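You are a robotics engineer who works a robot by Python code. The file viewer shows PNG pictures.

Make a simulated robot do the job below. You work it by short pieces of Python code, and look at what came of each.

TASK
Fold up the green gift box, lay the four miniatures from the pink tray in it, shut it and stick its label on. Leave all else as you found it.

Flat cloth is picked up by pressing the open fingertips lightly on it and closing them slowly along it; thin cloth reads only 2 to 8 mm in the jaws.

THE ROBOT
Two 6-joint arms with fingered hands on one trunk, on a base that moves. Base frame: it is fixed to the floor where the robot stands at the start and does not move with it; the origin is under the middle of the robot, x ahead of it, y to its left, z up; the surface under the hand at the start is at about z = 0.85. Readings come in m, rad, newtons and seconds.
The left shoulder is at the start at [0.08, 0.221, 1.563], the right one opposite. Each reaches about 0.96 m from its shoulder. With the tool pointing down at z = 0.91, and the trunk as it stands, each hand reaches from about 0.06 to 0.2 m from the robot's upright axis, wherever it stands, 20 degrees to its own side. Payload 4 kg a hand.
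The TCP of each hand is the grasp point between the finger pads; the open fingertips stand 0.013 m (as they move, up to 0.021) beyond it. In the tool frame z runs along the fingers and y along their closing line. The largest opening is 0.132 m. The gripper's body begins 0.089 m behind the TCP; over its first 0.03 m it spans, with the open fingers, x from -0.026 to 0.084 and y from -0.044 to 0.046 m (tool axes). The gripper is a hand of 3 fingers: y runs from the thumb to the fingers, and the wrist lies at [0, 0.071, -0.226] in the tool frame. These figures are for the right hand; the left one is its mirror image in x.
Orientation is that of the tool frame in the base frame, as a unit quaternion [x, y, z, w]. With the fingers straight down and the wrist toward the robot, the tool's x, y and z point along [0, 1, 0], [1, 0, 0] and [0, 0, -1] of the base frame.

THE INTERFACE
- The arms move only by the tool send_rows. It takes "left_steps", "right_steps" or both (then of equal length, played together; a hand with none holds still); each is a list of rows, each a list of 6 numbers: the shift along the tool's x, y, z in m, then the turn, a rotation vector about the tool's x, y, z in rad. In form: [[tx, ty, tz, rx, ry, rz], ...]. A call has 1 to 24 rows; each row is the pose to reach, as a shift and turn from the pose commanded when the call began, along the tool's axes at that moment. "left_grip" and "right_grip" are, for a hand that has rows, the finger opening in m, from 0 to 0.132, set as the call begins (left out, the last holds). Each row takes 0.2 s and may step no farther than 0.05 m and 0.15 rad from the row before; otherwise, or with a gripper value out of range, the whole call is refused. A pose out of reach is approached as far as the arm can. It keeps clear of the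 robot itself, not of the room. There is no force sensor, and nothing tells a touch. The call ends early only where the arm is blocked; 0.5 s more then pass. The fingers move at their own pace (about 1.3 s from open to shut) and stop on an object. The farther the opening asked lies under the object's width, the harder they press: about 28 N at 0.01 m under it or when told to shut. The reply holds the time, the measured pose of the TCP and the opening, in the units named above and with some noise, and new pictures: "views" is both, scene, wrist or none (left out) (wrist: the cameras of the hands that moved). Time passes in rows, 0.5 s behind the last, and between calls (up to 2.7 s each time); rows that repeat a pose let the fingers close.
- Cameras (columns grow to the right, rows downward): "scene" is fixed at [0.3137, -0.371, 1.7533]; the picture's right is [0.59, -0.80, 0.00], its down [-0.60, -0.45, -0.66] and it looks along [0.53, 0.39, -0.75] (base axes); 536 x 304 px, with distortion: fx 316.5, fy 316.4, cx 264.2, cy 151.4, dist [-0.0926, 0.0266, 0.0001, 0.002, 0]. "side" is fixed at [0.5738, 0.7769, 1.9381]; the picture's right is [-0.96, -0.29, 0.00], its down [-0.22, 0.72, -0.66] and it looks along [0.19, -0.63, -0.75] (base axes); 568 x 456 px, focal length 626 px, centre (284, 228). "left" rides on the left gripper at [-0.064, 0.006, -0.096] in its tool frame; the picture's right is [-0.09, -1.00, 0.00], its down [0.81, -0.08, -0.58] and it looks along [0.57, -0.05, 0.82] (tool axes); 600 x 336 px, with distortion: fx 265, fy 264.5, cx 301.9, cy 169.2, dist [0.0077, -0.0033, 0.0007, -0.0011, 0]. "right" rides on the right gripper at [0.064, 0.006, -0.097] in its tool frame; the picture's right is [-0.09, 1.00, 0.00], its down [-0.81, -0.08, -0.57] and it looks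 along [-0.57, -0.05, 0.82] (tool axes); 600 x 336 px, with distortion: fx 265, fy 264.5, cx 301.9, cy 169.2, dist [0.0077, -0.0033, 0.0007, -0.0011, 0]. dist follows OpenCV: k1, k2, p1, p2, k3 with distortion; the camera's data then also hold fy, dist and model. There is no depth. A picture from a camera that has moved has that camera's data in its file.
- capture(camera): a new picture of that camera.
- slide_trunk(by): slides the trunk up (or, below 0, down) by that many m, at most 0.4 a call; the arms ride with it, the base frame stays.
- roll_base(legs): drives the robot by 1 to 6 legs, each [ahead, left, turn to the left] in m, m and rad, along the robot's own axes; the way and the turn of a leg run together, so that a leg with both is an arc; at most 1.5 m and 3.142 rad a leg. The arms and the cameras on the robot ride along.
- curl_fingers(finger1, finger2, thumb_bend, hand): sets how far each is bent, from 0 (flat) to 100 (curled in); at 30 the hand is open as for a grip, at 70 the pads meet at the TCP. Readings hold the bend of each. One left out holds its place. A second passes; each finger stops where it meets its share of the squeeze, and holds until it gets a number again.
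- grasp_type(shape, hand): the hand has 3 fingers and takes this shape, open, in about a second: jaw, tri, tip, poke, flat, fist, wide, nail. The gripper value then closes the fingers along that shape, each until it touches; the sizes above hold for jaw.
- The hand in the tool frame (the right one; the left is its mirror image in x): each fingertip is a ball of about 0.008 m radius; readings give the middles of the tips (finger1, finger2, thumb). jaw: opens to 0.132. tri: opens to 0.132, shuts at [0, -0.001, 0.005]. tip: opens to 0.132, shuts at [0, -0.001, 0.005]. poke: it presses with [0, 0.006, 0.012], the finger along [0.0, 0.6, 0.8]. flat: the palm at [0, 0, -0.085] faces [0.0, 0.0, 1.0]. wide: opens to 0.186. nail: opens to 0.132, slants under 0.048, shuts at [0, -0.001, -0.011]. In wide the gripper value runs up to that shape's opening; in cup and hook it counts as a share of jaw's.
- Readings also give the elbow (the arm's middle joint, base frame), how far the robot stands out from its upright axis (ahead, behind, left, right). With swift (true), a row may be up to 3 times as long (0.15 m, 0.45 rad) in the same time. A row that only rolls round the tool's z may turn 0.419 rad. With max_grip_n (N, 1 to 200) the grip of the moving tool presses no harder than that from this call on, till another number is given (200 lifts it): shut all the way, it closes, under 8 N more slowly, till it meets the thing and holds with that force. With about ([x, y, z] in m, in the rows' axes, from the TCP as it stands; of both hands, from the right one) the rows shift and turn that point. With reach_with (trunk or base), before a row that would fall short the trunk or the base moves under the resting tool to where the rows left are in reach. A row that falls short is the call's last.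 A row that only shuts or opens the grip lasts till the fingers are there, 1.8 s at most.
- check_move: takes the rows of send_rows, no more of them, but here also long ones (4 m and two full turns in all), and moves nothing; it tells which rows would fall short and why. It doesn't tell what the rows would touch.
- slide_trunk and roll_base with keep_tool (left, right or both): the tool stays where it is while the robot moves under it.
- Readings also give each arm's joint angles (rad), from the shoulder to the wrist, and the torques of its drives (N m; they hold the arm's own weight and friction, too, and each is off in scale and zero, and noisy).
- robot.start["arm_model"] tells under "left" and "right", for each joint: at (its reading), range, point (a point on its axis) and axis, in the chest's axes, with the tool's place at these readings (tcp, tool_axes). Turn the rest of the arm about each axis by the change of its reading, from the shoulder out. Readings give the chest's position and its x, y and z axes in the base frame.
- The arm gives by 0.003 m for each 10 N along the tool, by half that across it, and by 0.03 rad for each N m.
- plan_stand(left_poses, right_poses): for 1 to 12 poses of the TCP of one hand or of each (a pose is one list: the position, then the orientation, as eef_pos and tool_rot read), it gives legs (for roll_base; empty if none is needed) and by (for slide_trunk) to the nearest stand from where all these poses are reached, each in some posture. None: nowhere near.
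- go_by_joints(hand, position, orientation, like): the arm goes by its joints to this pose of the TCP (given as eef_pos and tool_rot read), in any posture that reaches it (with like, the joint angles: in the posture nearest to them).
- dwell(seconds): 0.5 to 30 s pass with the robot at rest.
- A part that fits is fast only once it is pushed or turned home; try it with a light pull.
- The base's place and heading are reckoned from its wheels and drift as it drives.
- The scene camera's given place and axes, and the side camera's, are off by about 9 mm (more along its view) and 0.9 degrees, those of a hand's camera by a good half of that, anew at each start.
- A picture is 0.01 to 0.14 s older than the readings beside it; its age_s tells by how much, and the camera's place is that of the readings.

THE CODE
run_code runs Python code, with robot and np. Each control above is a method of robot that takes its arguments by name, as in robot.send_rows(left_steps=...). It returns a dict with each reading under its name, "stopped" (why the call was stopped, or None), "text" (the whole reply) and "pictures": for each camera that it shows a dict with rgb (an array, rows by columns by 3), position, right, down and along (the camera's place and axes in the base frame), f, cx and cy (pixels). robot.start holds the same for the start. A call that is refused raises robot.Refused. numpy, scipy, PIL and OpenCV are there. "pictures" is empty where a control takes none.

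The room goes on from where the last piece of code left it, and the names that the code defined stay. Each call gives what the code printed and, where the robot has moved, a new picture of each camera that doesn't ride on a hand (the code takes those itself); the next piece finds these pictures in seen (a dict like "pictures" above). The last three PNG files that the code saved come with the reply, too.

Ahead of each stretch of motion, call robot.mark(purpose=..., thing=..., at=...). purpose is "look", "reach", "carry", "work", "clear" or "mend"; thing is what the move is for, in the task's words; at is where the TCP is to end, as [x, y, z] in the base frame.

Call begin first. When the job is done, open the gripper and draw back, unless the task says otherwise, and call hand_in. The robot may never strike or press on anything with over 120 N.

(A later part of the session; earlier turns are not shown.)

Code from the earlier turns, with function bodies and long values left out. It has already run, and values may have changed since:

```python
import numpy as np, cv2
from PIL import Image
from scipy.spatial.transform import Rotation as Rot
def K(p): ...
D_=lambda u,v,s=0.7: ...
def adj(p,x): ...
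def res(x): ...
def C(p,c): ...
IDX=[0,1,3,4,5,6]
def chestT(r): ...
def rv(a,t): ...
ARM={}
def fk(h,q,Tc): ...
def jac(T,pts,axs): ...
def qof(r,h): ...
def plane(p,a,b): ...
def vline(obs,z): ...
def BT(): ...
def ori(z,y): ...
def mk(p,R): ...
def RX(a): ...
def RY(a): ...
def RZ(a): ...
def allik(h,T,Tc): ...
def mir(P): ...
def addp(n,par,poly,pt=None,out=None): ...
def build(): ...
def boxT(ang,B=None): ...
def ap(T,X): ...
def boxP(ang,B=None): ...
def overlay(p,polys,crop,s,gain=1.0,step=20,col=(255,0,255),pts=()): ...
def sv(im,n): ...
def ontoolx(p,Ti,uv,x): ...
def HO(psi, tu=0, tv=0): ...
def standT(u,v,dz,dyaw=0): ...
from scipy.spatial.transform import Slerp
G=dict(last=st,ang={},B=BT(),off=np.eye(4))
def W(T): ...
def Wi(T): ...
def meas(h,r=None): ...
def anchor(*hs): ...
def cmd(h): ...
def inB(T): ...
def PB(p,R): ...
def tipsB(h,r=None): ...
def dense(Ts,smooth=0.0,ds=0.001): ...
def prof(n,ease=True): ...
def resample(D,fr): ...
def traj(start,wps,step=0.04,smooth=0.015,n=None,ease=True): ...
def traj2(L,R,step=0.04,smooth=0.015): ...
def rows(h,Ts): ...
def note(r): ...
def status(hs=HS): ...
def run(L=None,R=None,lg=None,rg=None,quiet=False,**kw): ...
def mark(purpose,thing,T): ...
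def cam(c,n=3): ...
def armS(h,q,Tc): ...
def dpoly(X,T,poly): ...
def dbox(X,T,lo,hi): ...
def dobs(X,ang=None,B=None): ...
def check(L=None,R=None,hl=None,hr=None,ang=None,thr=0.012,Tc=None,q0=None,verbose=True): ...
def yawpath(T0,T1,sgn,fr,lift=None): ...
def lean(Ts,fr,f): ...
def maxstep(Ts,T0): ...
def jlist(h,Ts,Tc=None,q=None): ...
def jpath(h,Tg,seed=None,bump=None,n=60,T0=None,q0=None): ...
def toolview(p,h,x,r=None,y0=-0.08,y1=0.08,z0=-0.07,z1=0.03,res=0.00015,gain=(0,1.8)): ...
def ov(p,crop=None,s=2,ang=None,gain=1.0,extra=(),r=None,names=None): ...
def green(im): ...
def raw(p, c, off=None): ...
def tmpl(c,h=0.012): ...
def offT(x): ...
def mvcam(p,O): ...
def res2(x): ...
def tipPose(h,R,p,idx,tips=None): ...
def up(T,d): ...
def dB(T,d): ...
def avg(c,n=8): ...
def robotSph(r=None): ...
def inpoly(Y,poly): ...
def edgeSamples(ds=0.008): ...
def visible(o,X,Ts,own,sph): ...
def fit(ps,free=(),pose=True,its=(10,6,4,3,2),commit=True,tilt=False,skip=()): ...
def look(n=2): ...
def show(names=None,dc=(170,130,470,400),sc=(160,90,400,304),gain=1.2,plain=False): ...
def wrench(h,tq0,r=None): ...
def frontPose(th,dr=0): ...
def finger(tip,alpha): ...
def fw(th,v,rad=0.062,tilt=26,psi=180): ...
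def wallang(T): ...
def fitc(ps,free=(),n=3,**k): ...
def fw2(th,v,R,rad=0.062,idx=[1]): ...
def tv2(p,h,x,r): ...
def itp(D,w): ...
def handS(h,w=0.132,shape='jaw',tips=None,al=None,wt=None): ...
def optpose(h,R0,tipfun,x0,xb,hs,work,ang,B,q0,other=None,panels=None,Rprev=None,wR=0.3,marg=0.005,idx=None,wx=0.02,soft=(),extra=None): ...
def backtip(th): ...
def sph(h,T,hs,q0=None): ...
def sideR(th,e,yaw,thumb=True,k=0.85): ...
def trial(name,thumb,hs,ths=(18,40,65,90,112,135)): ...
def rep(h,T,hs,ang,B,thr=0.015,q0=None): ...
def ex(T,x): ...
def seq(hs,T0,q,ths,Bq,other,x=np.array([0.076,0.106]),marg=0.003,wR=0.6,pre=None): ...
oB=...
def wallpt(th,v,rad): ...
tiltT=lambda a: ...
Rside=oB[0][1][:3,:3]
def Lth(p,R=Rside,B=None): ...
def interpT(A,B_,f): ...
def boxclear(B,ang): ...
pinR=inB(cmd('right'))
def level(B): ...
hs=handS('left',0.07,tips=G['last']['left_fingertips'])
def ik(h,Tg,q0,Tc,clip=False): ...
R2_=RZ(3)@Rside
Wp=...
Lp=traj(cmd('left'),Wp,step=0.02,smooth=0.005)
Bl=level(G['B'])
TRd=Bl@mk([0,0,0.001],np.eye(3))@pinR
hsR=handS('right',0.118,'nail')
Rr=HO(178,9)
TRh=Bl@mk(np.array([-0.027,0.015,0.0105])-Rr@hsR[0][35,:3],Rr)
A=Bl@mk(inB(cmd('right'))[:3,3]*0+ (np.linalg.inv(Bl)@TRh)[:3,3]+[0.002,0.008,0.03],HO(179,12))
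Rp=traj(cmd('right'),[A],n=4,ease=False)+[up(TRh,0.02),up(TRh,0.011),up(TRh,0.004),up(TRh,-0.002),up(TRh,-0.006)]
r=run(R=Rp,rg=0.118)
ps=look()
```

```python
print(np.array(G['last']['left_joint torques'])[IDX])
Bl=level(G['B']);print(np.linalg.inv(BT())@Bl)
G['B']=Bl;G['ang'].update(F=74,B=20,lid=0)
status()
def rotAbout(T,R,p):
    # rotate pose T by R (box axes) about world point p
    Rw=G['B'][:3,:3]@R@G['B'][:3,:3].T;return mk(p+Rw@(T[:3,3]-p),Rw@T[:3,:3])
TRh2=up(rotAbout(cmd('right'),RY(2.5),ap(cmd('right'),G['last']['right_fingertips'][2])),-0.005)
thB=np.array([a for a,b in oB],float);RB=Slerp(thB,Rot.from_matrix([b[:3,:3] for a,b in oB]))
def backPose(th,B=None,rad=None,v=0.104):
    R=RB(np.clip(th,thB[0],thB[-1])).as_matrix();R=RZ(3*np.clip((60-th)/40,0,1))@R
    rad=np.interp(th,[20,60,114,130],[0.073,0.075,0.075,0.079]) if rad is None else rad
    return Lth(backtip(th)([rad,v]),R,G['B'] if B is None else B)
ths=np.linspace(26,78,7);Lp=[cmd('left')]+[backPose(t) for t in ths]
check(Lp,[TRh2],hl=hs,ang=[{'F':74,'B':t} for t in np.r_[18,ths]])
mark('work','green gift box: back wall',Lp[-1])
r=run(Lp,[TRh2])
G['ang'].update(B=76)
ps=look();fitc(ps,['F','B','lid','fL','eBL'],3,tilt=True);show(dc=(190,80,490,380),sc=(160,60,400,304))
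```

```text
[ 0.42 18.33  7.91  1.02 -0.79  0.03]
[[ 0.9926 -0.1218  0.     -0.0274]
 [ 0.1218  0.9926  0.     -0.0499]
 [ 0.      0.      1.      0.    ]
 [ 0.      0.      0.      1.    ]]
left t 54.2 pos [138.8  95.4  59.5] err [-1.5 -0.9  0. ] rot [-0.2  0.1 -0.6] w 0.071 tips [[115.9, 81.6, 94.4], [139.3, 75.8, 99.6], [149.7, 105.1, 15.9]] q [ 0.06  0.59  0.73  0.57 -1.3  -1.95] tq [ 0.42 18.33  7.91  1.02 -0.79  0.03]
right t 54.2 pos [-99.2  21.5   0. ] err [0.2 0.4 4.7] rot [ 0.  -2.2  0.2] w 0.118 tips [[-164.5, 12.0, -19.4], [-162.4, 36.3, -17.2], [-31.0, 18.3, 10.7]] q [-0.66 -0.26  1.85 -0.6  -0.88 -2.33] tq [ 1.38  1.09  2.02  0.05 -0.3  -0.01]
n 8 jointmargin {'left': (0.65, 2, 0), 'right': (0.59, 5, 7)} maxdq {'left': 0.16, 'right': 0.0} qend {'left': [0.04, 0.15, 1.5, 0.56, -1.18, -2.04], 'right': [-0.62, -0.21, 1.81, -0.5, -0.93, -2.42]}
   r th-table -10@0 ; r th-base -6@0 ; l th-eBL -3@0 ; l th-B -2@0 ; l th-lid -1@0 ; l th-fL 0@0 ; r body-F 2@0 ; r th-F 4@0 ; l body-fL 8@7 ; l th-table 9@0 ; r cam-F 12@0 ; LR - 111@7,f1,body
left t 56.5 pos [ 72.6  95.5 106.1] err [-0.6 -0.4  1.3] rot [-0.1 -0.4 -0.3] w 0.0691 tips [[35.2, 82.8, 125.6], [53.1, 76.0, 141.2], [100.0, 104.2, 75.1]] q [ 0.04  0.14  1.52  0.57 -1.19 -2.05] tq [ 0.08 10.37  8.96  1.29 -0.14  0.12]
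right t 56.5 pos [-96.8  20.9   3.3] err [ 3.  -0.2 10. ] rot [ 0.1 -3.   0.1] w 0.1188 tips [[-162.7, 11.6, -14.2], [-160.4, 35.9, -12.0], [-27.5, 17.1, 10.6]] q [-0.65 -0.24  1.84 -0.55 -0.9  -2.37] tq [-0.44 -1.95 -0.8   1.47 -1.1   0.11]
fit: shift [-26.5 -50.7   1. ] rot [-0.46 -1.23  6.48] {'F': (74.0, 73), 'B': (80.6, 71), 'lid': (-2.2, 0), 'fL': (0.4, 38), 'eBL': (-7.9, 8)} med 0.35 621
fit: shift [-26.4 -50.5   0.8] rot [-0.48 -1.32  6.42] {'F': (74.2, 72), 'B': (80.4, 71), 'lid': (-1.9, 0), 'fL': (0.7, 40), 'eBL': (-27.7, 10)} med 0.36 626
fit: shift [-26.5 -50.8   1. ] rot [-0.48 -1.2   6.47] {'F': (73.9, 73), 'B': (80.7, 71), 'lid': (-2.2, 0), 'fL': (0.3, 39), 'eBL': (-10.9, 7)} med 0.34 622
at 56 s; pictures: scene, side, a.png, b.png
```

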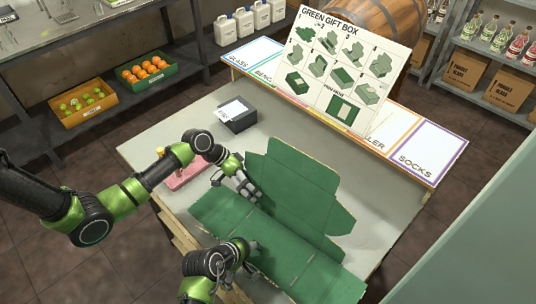

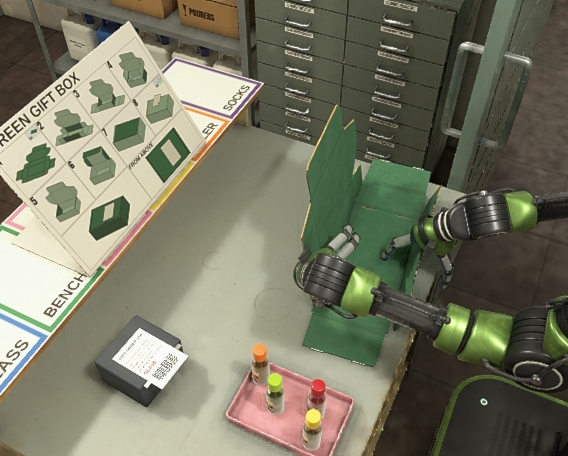

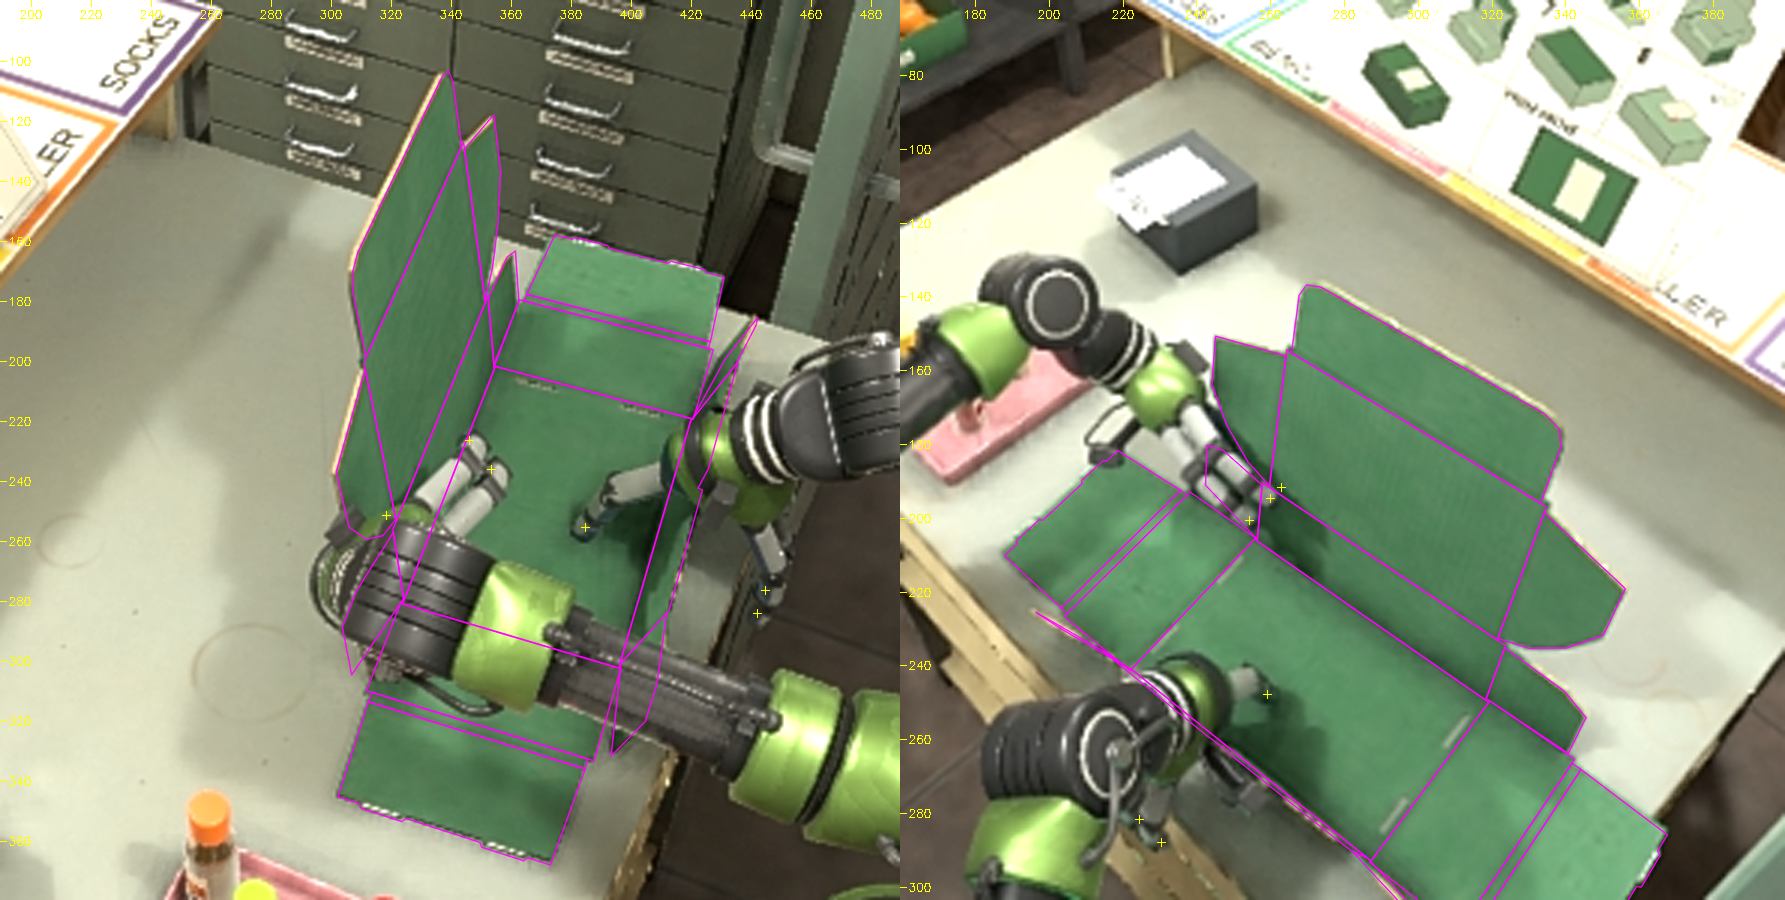

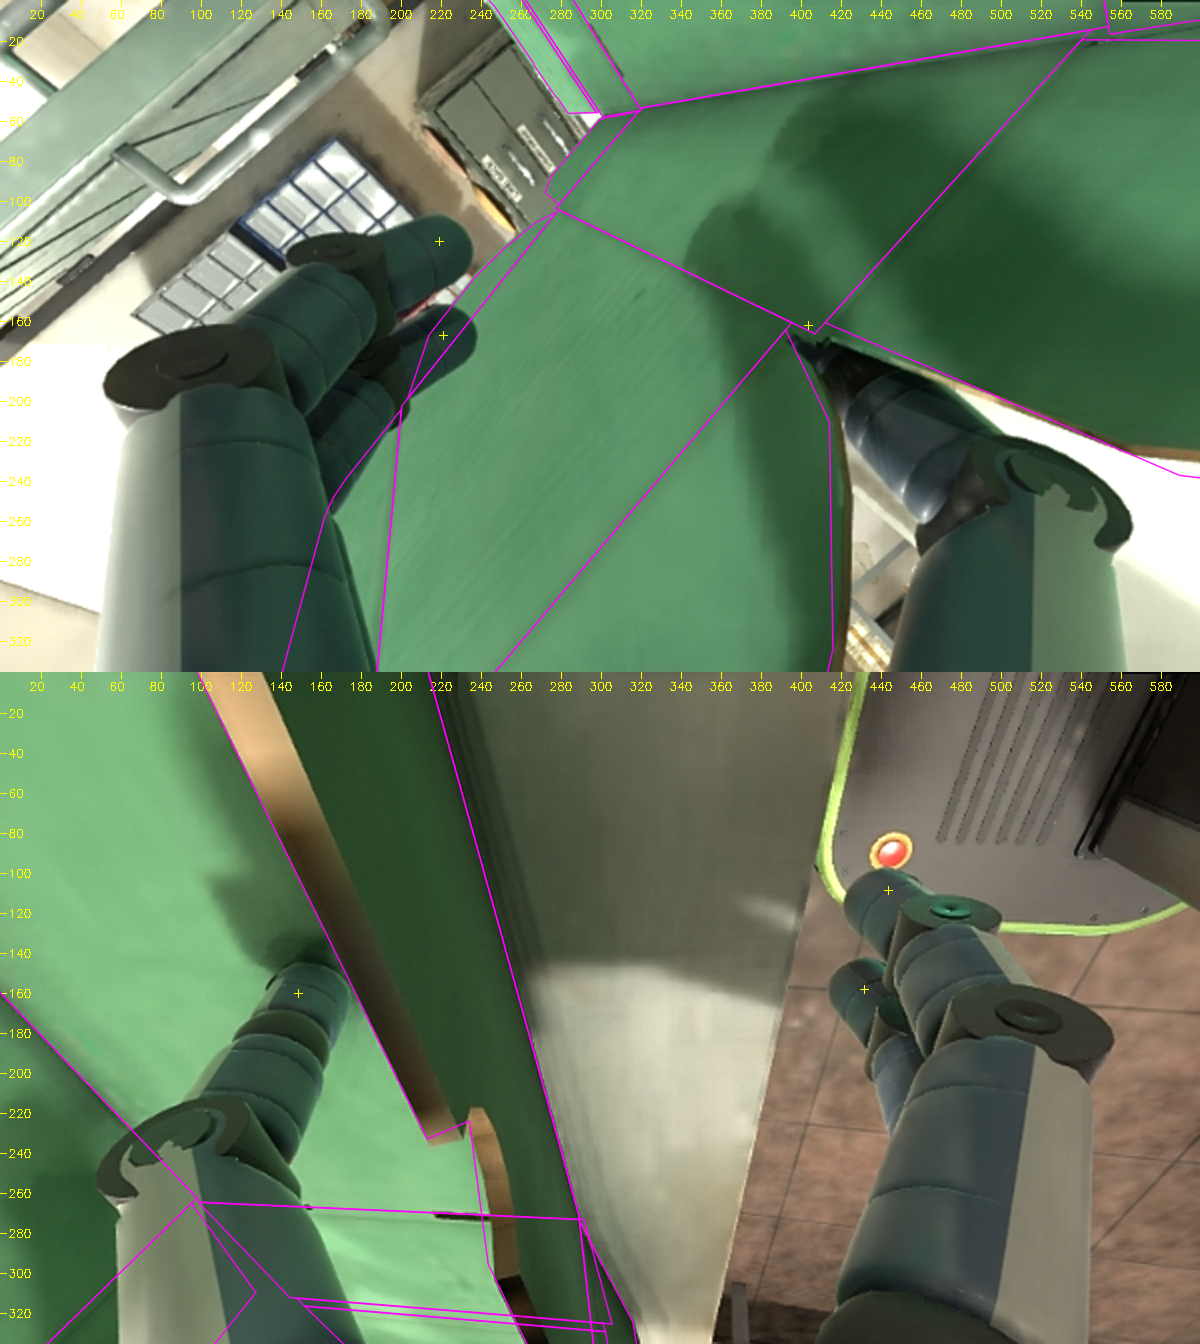

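```python
G['B']=level(G['B']);G['ang'].update(B=79,lid=0,fL=0,eBL=0,F=73)
hsR=handS('right',0.118,'nail',tips=G['last']['right_fingertips'])
for th in (126,130,134,138): print(th,end='');rep('right',meas('right'),hsR,{**G['ang'],'B':th},G['B'],0.02)
ths=np.linspace(87,134,7);Lp=[backPose(t) for t in ths]
check(Lp,hl=hs,ang=[{**G['ang'],'B':t} for t in ths],thr=0.02);print(maxstep(Lp,cmd('left')))
print(robot.check_move(left_steps=rows('left',Lp))['text'][:200])
```

```text
126  q [-0.63 -0.24  1.84 -0.54 -0.9  -2.38] m 0.62 e 0.0 th-base 1; th-table 3; th-F 10;
130  q [-0.63 -0.24  1.84 -0.54 -0.9  -2.38] m 0.62 e 0.0 th-base 1; th-table 3; th-F 10;
134  q [-0.63 -0.24  1.84 -0.54 -0.9  -2.38] m 0.62 e 0.0 th-base 1; th-table 3; body-lid 8; body-tuck 9; th-F 10;
138  q [-0.63 -0.24  1.84 -0.54 -0.9  -2.38] m 0.62 e 0.0 body-tuck -8; body-lid -8; th-base 1; th-table 3; th-F 10;
n 7 jointmargin {'left': (0.26, 5, 5), 'right': (0.59, 5, 6)} maxdq {'left': 0.22, 'right': 0.0} qend {'left': [0.01, -0.23, 1.63, 1.16, -0.53, -2.74], 'right': [-0.62, -0.22, 1.81, -0.5, -0.93, -2.42]}
   r th-table -11@0 ; r th-base -7@0 ; l body-fL -1@6 ; l th-lid -1@6 ; l th-B -1@6 ; l th-fL -0@6 ; l th-eBL 1@6 ; r body-F 2@0 ; l f2-fL 4@5 ; r th-F 5@0 ; r wrist-tuck 9@6 ; l f2-lid 9@6 ; r cam-F 11@0 ; r body-lid 12@6 ; r body-tuck 12@6 ; r f1-table 15@0 ; l cam-eFL 16@6 ; r f2-table 16@0 ; l cam-SL 17@6 ; l cam-TL 17@6 ; l cam-IL 19@6 ; l cam-table 19@6 ; l f1-F 20@6 ; LR - 41@6,f2,body
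(np.float64(0.01435651995436906), 0.18145069791362065)
every row is in reach
left fingertips at the last pose, as now bent (base frame): [[0.6, -0.048, 0.929], [0.607, -0.051, 0.952], [0.682, -0.027, 0.913]]
at 56 s; pictures: scene, side
```

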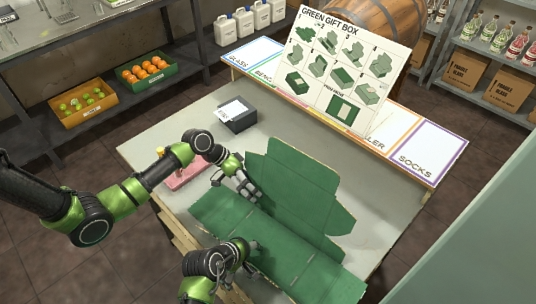

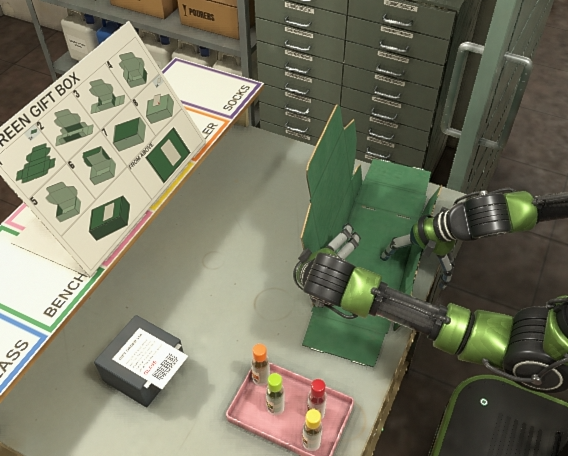

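```python
Lp=traj(cmd('left'),[backPose(t) for t in np.linspace(83,134,14)],step=0.036,smooth=0.002)
mark('work','green gift box: back wall',Lp[-1])
r=run(Lp)
G['ang'].update(B=134)
ps=look();fitc(ps,['F','B','lid','eBL','eBR'],2);show(dc=(220,100,520,400),sc=(140,60,380,304))
r=note(robot.dwell(seconds=2.5));status()
```

```text
left t 58.6 pos [-11.6  96.4  81.2] err [-0.3  1.3  3. ] rot [-0.1 -0.6 -0.6] w 0.0685 tips [[-52.8, 80.9, 81.2], [-45.1, 78.4, 104.6], [27.3, 105.4, 67.0]] q [ 0.02 -0.24  1.64  1.18 -0.55 -2.76] tq [-1.24  2.19  7.33  0.51 -0.65  0.14]
fit: shift [-25.1 -50.3   0. ] rot [0.   0.   6.71] {'F': (73.0, 84), 'B': (132.9, 91), 'lid': (0.4, 0), 'eBL': (-2.1, 35), 'eBR': (-0.8, 72)} med 0.33 643
fit: shift [-25.2 -50.    0. ] rot [0.   0.   6.71] {'F': (72.9, 84), 'B': (133.0, 90), 'lid': (0.3, 0), 'eBL': (-2.3, 36), 'eBR': (-0.8, 72)} med 0.32 644
left t 61.1 pos [-13.   95.6  81.2] err [-0.7  1.   3. ] rot [-0.2 -0.5 -0.7] w 0.0693 tips [[-54.3, 80.2, 81.3], [-46.6, 77.8, 104.7], [27.7, 103.9, 66.5]] q [ 0.02 -0.24  1.64  1.18 -0.55 -2.76] tq [-0.43  3.32  7.08  0.43 -0.5   0.1 ]
right t 61.1 pos [-97.8  21.3   2.7] err [4.2 0.3 9.4] rot [ 0.2 -3.   0.1] w 0.1175 tips [[-163.6, 11.7, -14.8], [-161.5, 36.0, -12.6], [-29.8, 18.0, 9.9]] q [-0.65 -0.24  1.84 -0.55 -0.9  -2.37] tq [-1.35 -3.13 -1.86  2.18 -1.75  0.12]
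at 61 s; pictures: scene, side, a.png, b.png
```

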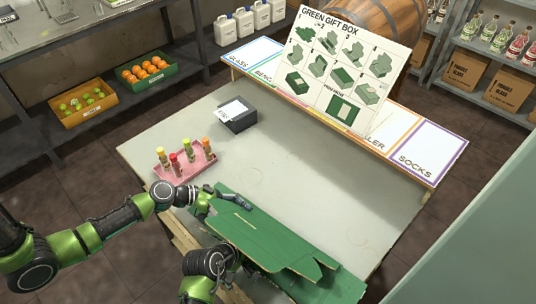

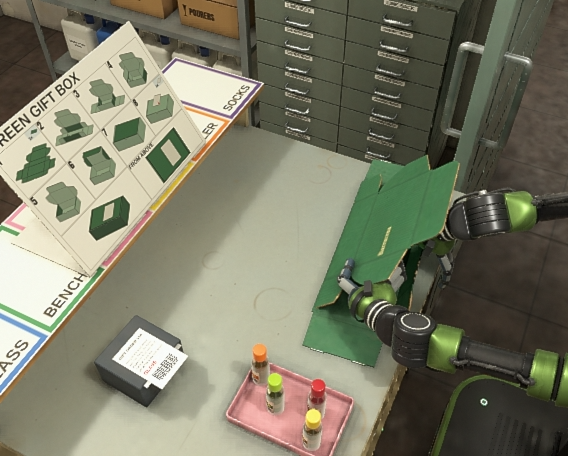

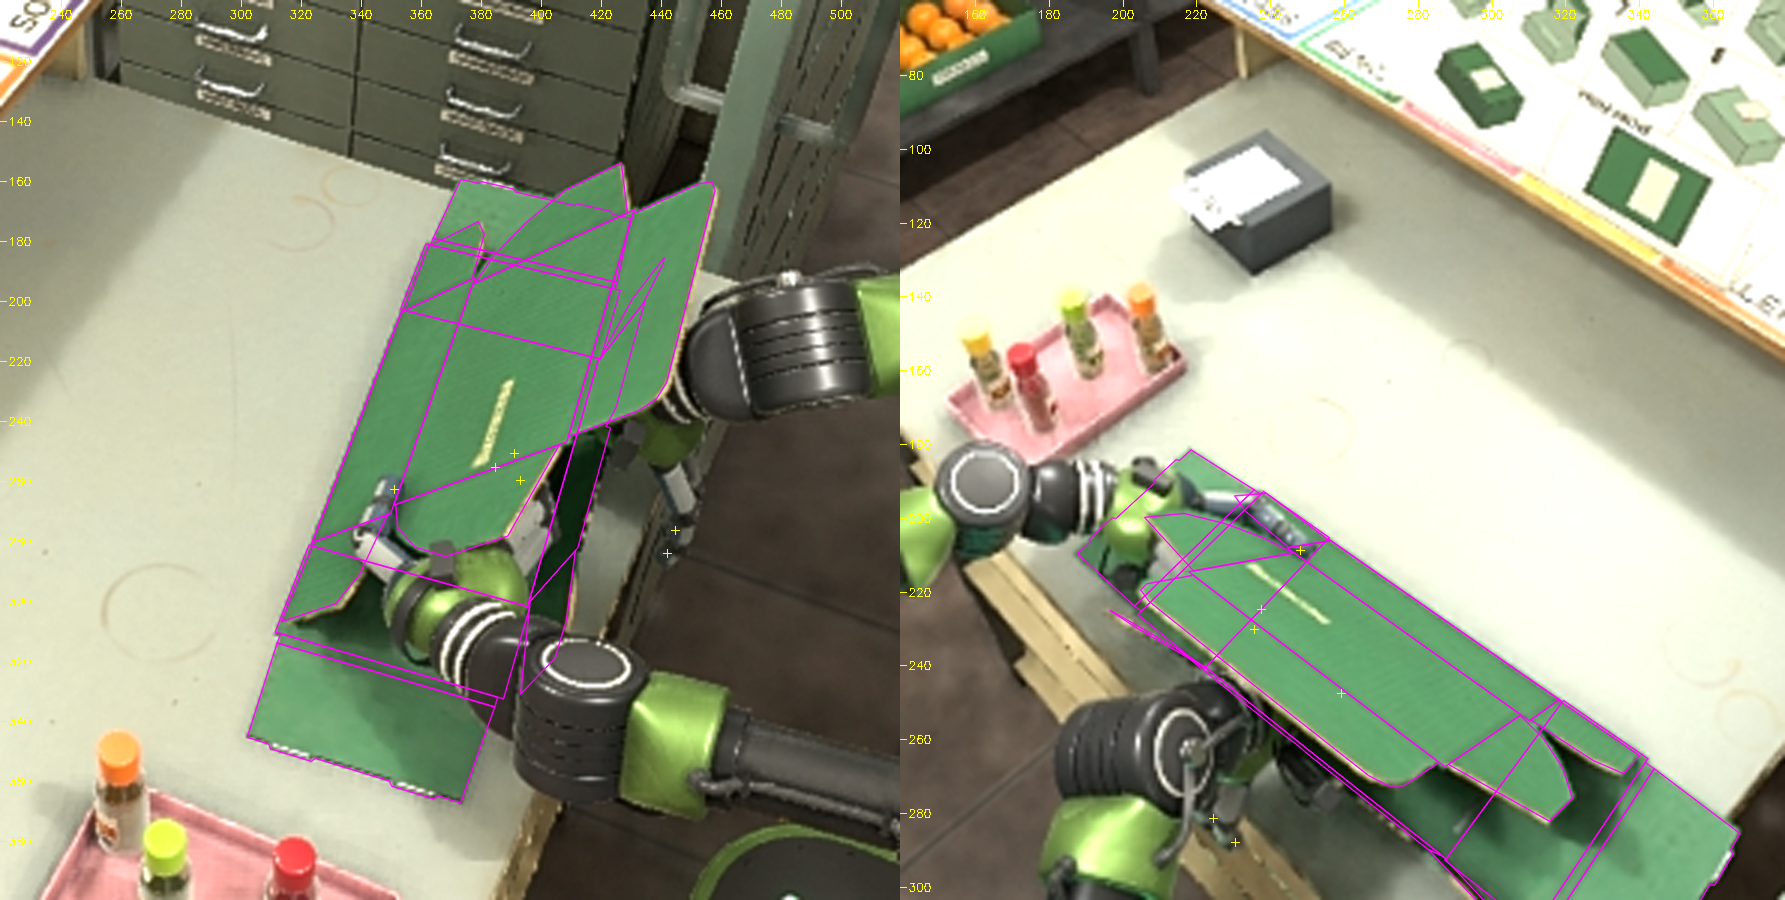

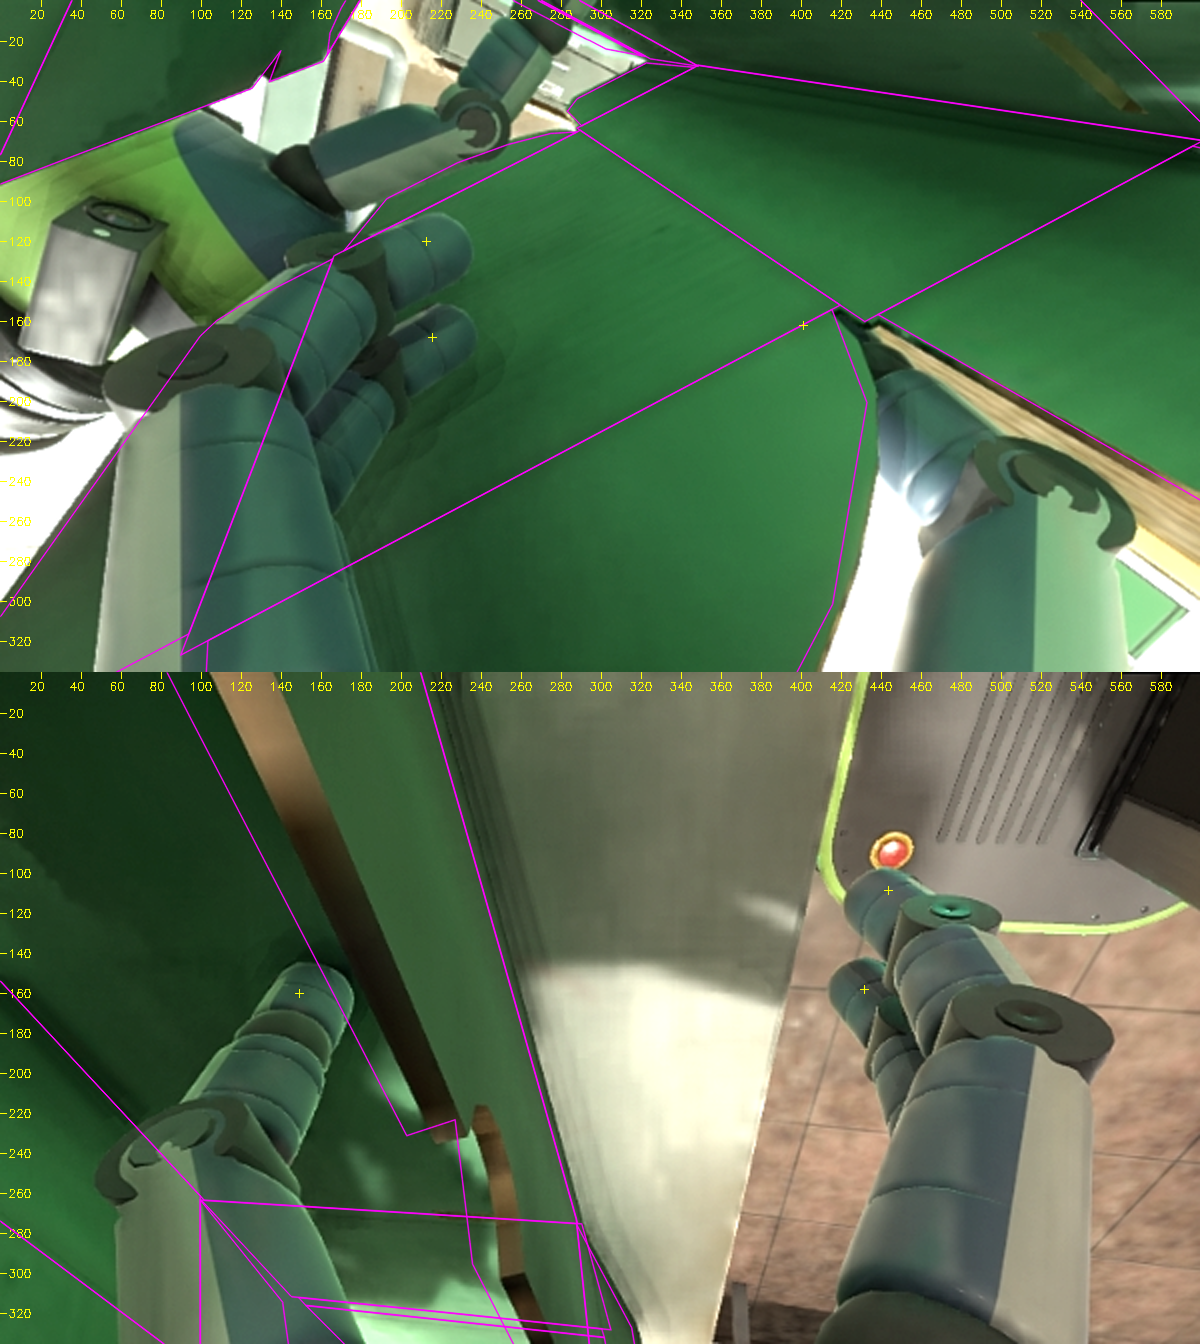

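```python
Lp=traj(cmd('left'),[backPose(t) for t in np.linspace(130,54,16)],step=0.042,smooth=0.002)
mark('clear','green gift box: back wall',Lp[-1])
r=run(Lp)
G['ang'].update(B=62)
ps=look();fitc(ps,['F','B','lid','eBL','eBR','fL'],3);show(dc=(190,80,490,380),sc=(160,60,400,304))
```

```text
left t 63.5 pos [109.1  99.1  96.7] err [2.  3.5 3. ] rot [-0.   0.1 -0.3] w 0.0704 tips [[76.6, 86.0, 123.4], [97.4, 79.5, 135.1], [130.8, 106.6, 58.6]] q [ 0.05  0.32  1.27  0.56 -1.3  -1.98] tq [-3.32 12.18  6.42  0.84 -0.32  0.1 ]
fit: shift [-26.5 -50.6   0. ] rot [0.   0.   6.94] {'F': (71.6, 67), 'B': (68.8, 68), 'lid': (-2.3, 0), 'eBL': (0.5, 17), 'eBR': (0.7, 63), 'fL': (3.7, 28)} med 0.34 599
fit: shift [-26.5 -50.6   0. ] rot [0.   0.   6.92] {'F': (71.6, 67), 'B': (68.8, 70), 'lid': (-2.1, 0), 'eBL': (0.6, 17), 'eBR': (0.6, 63), 'fL': (3.8, 28)} med 0.32 605
fit: shift [-26.4 -50.6   0. ] rot [0.   0.   6.92] {'F': (71.5, 67), 'B': (68.9, 70), 'lid': (-2.2, 0), 'eBL': (0.6, 17), 'eBR': (0.6, 63), 'fL': (3.6, 28)} med 0.33 603
at 64 s; pictures: scene, side, a.png, b.png
```

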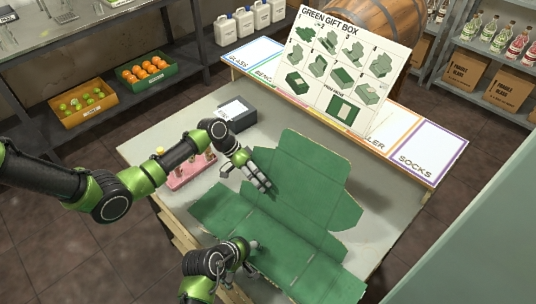

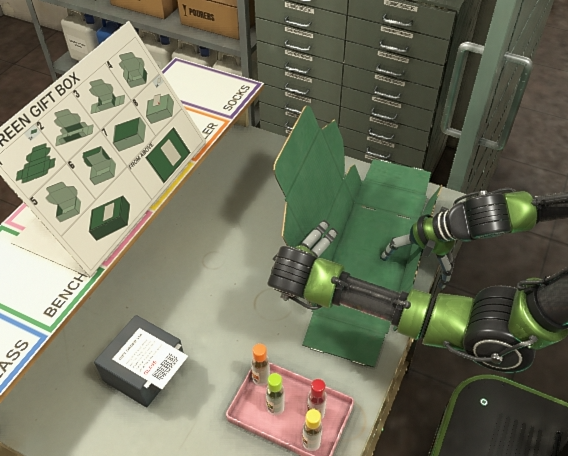

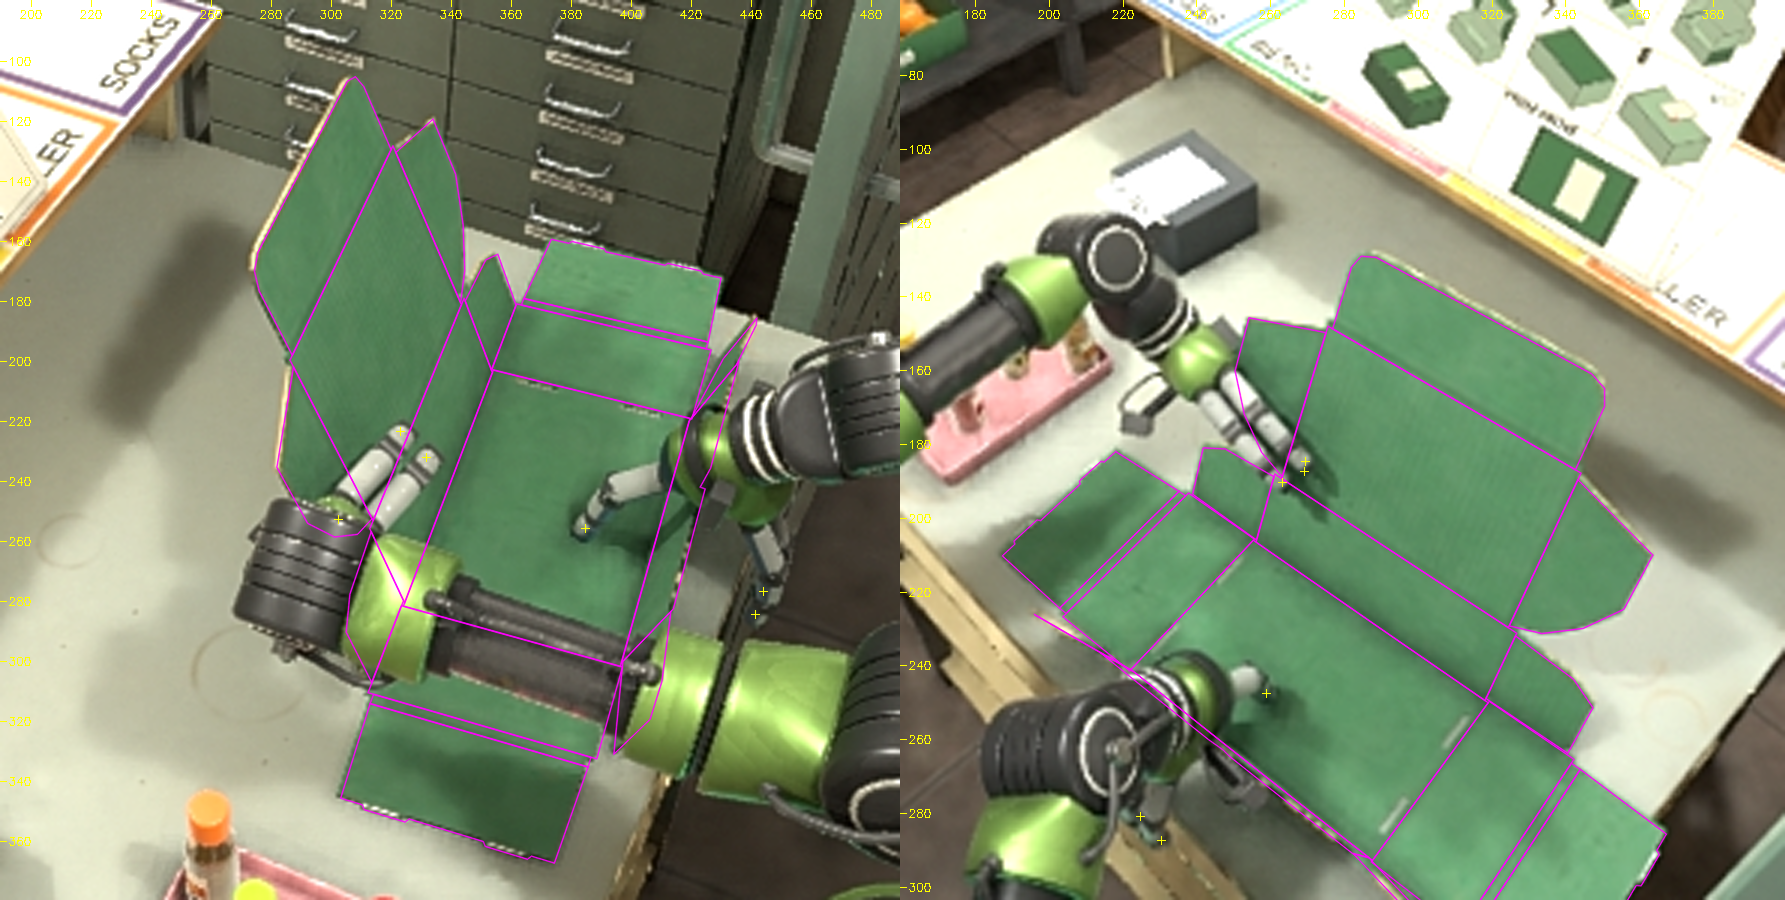

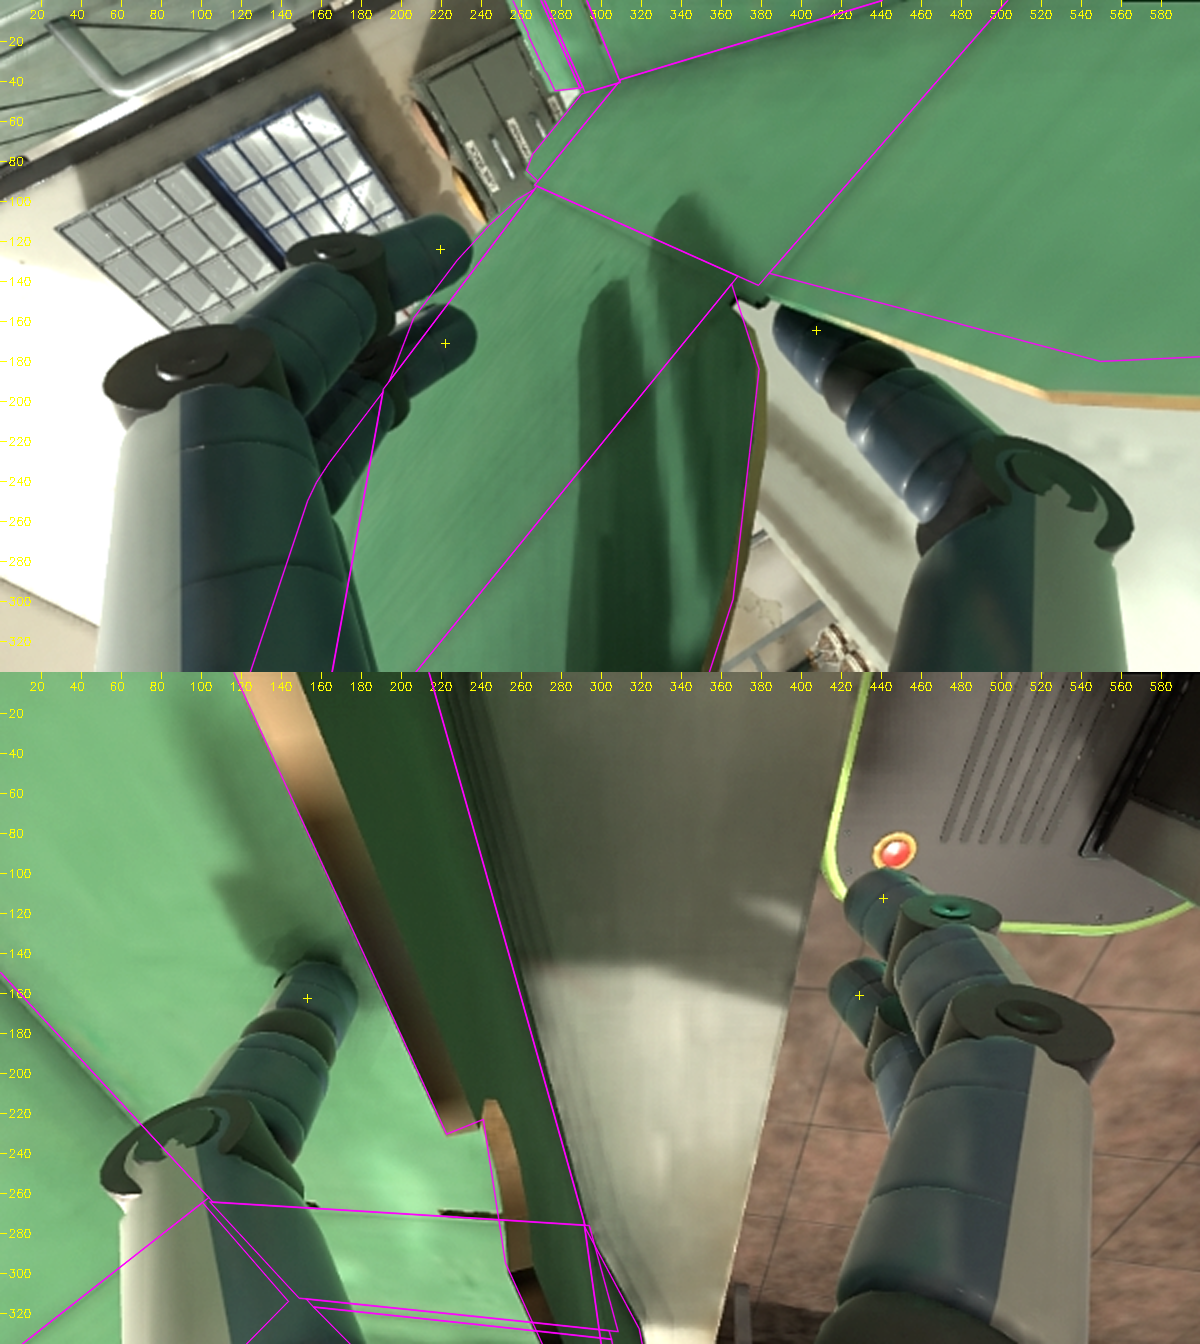

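```python
import inspect
names=[k for k,v in list(globals().items()) if callable(v) and hasattr(v,'__code__')]
import dis
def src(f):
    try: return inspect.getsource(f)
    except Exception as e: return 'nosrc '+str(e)
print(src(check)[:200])
ps=look()
show(dc=(150,40,530,400), sc=(140,20,420,304))
status()
print(robot.start['text'][:3000] if 'text' in robot.start else robot.start.keys())
```

```text
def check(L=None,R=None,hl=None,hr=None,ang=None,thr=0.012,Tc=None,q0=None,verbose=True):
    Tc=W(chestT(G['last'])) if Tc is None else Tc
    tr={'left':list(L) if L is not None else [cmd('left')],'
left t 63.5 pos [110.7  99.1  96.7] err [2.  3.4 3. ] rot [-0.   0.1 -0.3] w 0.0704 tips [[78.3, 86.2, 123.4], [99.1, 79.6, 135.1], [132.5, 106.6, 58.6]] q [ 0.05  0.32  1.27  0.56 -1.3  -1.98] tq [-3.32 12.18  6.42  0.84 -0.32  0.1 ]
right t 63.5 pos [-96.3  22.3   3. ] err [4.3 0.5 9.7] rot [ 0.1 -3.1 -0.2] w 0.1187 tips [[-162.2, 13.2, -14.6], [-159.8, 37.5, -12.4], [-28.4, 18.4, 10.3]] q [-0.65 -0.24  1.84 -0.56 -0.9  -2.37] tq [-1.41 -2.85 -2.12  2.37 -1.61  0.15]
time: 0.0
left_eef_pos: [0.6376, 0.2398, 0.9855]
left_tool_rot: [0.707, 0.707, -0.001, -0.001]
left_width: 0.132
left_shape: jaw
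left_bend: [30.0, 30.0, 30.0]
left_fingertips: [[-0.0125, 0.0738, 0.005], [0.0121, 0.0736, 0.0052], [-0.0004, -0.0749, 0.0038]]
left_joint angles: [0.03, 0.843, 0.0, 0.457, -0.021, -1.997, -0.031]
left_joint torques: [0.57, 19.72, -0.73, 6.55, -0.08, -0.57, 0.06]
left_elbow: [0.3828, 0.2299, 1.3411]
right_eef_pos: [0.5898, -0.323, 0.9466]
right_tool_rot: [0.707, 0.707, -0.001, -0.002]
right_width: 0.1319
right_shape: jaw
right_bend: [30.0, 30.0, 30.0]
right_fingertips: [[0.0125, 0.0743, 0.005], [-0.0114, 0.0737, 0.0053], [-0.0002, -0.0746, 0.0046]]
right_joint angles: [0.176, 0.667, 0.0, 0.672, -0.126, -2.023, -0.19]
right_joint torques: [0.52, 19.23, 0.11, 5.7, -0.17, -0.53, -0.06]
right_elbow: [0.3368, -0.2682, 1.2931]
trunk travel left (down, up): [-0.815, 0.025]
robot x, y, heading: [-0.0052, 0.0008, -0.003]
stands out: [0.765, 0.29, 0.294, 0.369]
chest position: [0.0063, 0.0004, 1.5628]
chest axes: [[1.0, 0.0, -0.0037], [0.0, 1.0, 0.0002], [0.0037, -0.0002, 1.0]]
at 64 s; pictures: b.png
```

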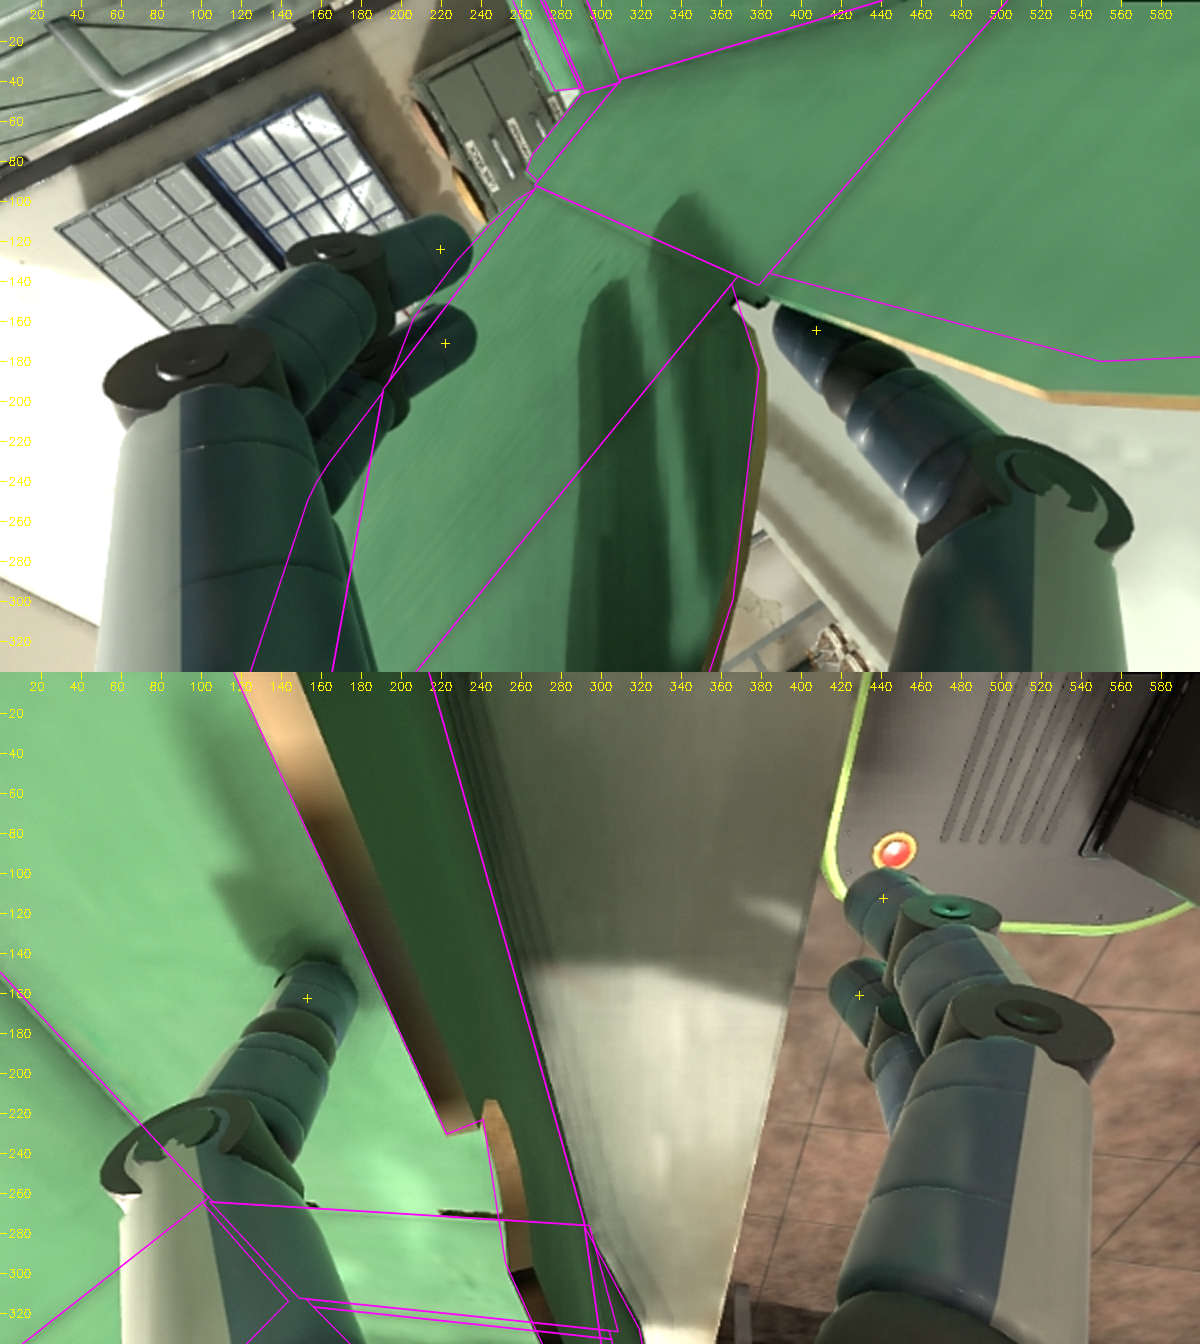

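```python
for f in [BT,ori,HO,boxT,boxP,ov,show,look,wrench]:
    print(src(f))
show(dc=(150,40,530,400), sc=(140,20,420,304),plain=False)
import os;print(os.listdir('.'))
a=np.array(Image.open('a.png'));print(a.shape)
sv(a,'c.png')
```

```text
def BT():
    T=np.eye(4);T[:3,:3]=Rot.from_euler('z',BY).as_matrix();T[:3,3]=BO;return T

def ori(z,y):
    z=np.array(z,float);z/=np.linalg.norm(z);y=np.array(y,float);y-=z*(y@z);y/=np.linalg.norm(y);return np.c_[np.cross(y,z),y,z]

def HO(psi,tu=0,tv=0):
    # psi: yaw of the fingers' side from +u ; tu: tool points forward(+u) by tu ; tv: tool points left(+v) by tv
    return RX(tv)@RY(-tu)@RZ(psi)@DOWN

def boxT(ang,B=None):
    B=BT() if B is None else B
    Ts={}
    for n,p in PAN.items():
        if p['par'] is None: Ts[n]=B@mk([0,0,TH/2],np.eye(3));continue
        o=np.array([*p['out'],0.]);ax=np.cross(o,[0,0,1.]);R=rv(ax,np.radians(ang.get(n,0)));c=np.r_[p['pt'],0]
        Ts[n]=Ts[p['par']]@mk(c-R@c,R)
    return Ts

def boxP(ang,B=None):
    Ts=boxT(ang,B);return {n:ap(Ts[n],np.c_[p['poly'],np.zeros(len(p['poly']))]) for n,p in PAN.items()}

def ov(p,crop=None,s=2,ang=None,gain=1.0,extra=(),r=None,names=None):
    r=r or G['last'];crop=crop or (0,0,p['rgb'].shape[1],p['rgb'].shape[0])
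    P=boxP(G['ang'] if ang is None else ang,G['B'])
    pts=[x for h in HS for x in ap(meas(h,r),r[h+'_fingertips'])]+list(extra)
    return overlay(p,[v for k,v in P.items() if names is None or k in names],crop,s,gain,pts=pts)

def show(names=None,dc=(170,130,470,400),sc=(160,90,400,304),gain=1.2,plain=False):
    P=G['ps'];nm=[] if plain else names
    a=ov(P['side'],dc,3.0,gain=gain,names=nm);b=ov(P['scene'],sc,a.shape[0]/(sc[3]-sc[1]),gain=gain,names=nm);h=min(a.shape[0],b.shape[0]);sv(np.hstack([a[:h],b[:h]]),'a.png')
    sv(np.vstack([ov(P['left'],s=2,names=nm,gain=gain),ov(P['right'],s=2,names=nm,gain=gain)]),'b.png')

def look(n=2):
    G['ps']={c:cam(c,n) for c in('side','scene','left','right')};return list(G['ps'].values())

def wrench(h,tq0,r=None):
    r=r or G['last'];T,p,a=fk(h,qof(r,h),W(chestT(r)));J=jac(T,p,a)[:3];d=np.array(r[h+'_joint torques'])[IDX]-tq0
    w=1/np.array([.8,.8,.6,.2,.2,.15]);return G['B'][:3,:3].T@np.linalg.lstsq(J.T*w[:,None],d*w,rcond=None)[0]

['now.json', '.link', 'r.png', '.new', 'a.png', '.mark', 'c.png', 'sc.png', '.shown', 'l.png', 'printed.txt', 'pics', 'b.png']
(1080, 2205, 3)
at 64 s; pictures: b.png
```

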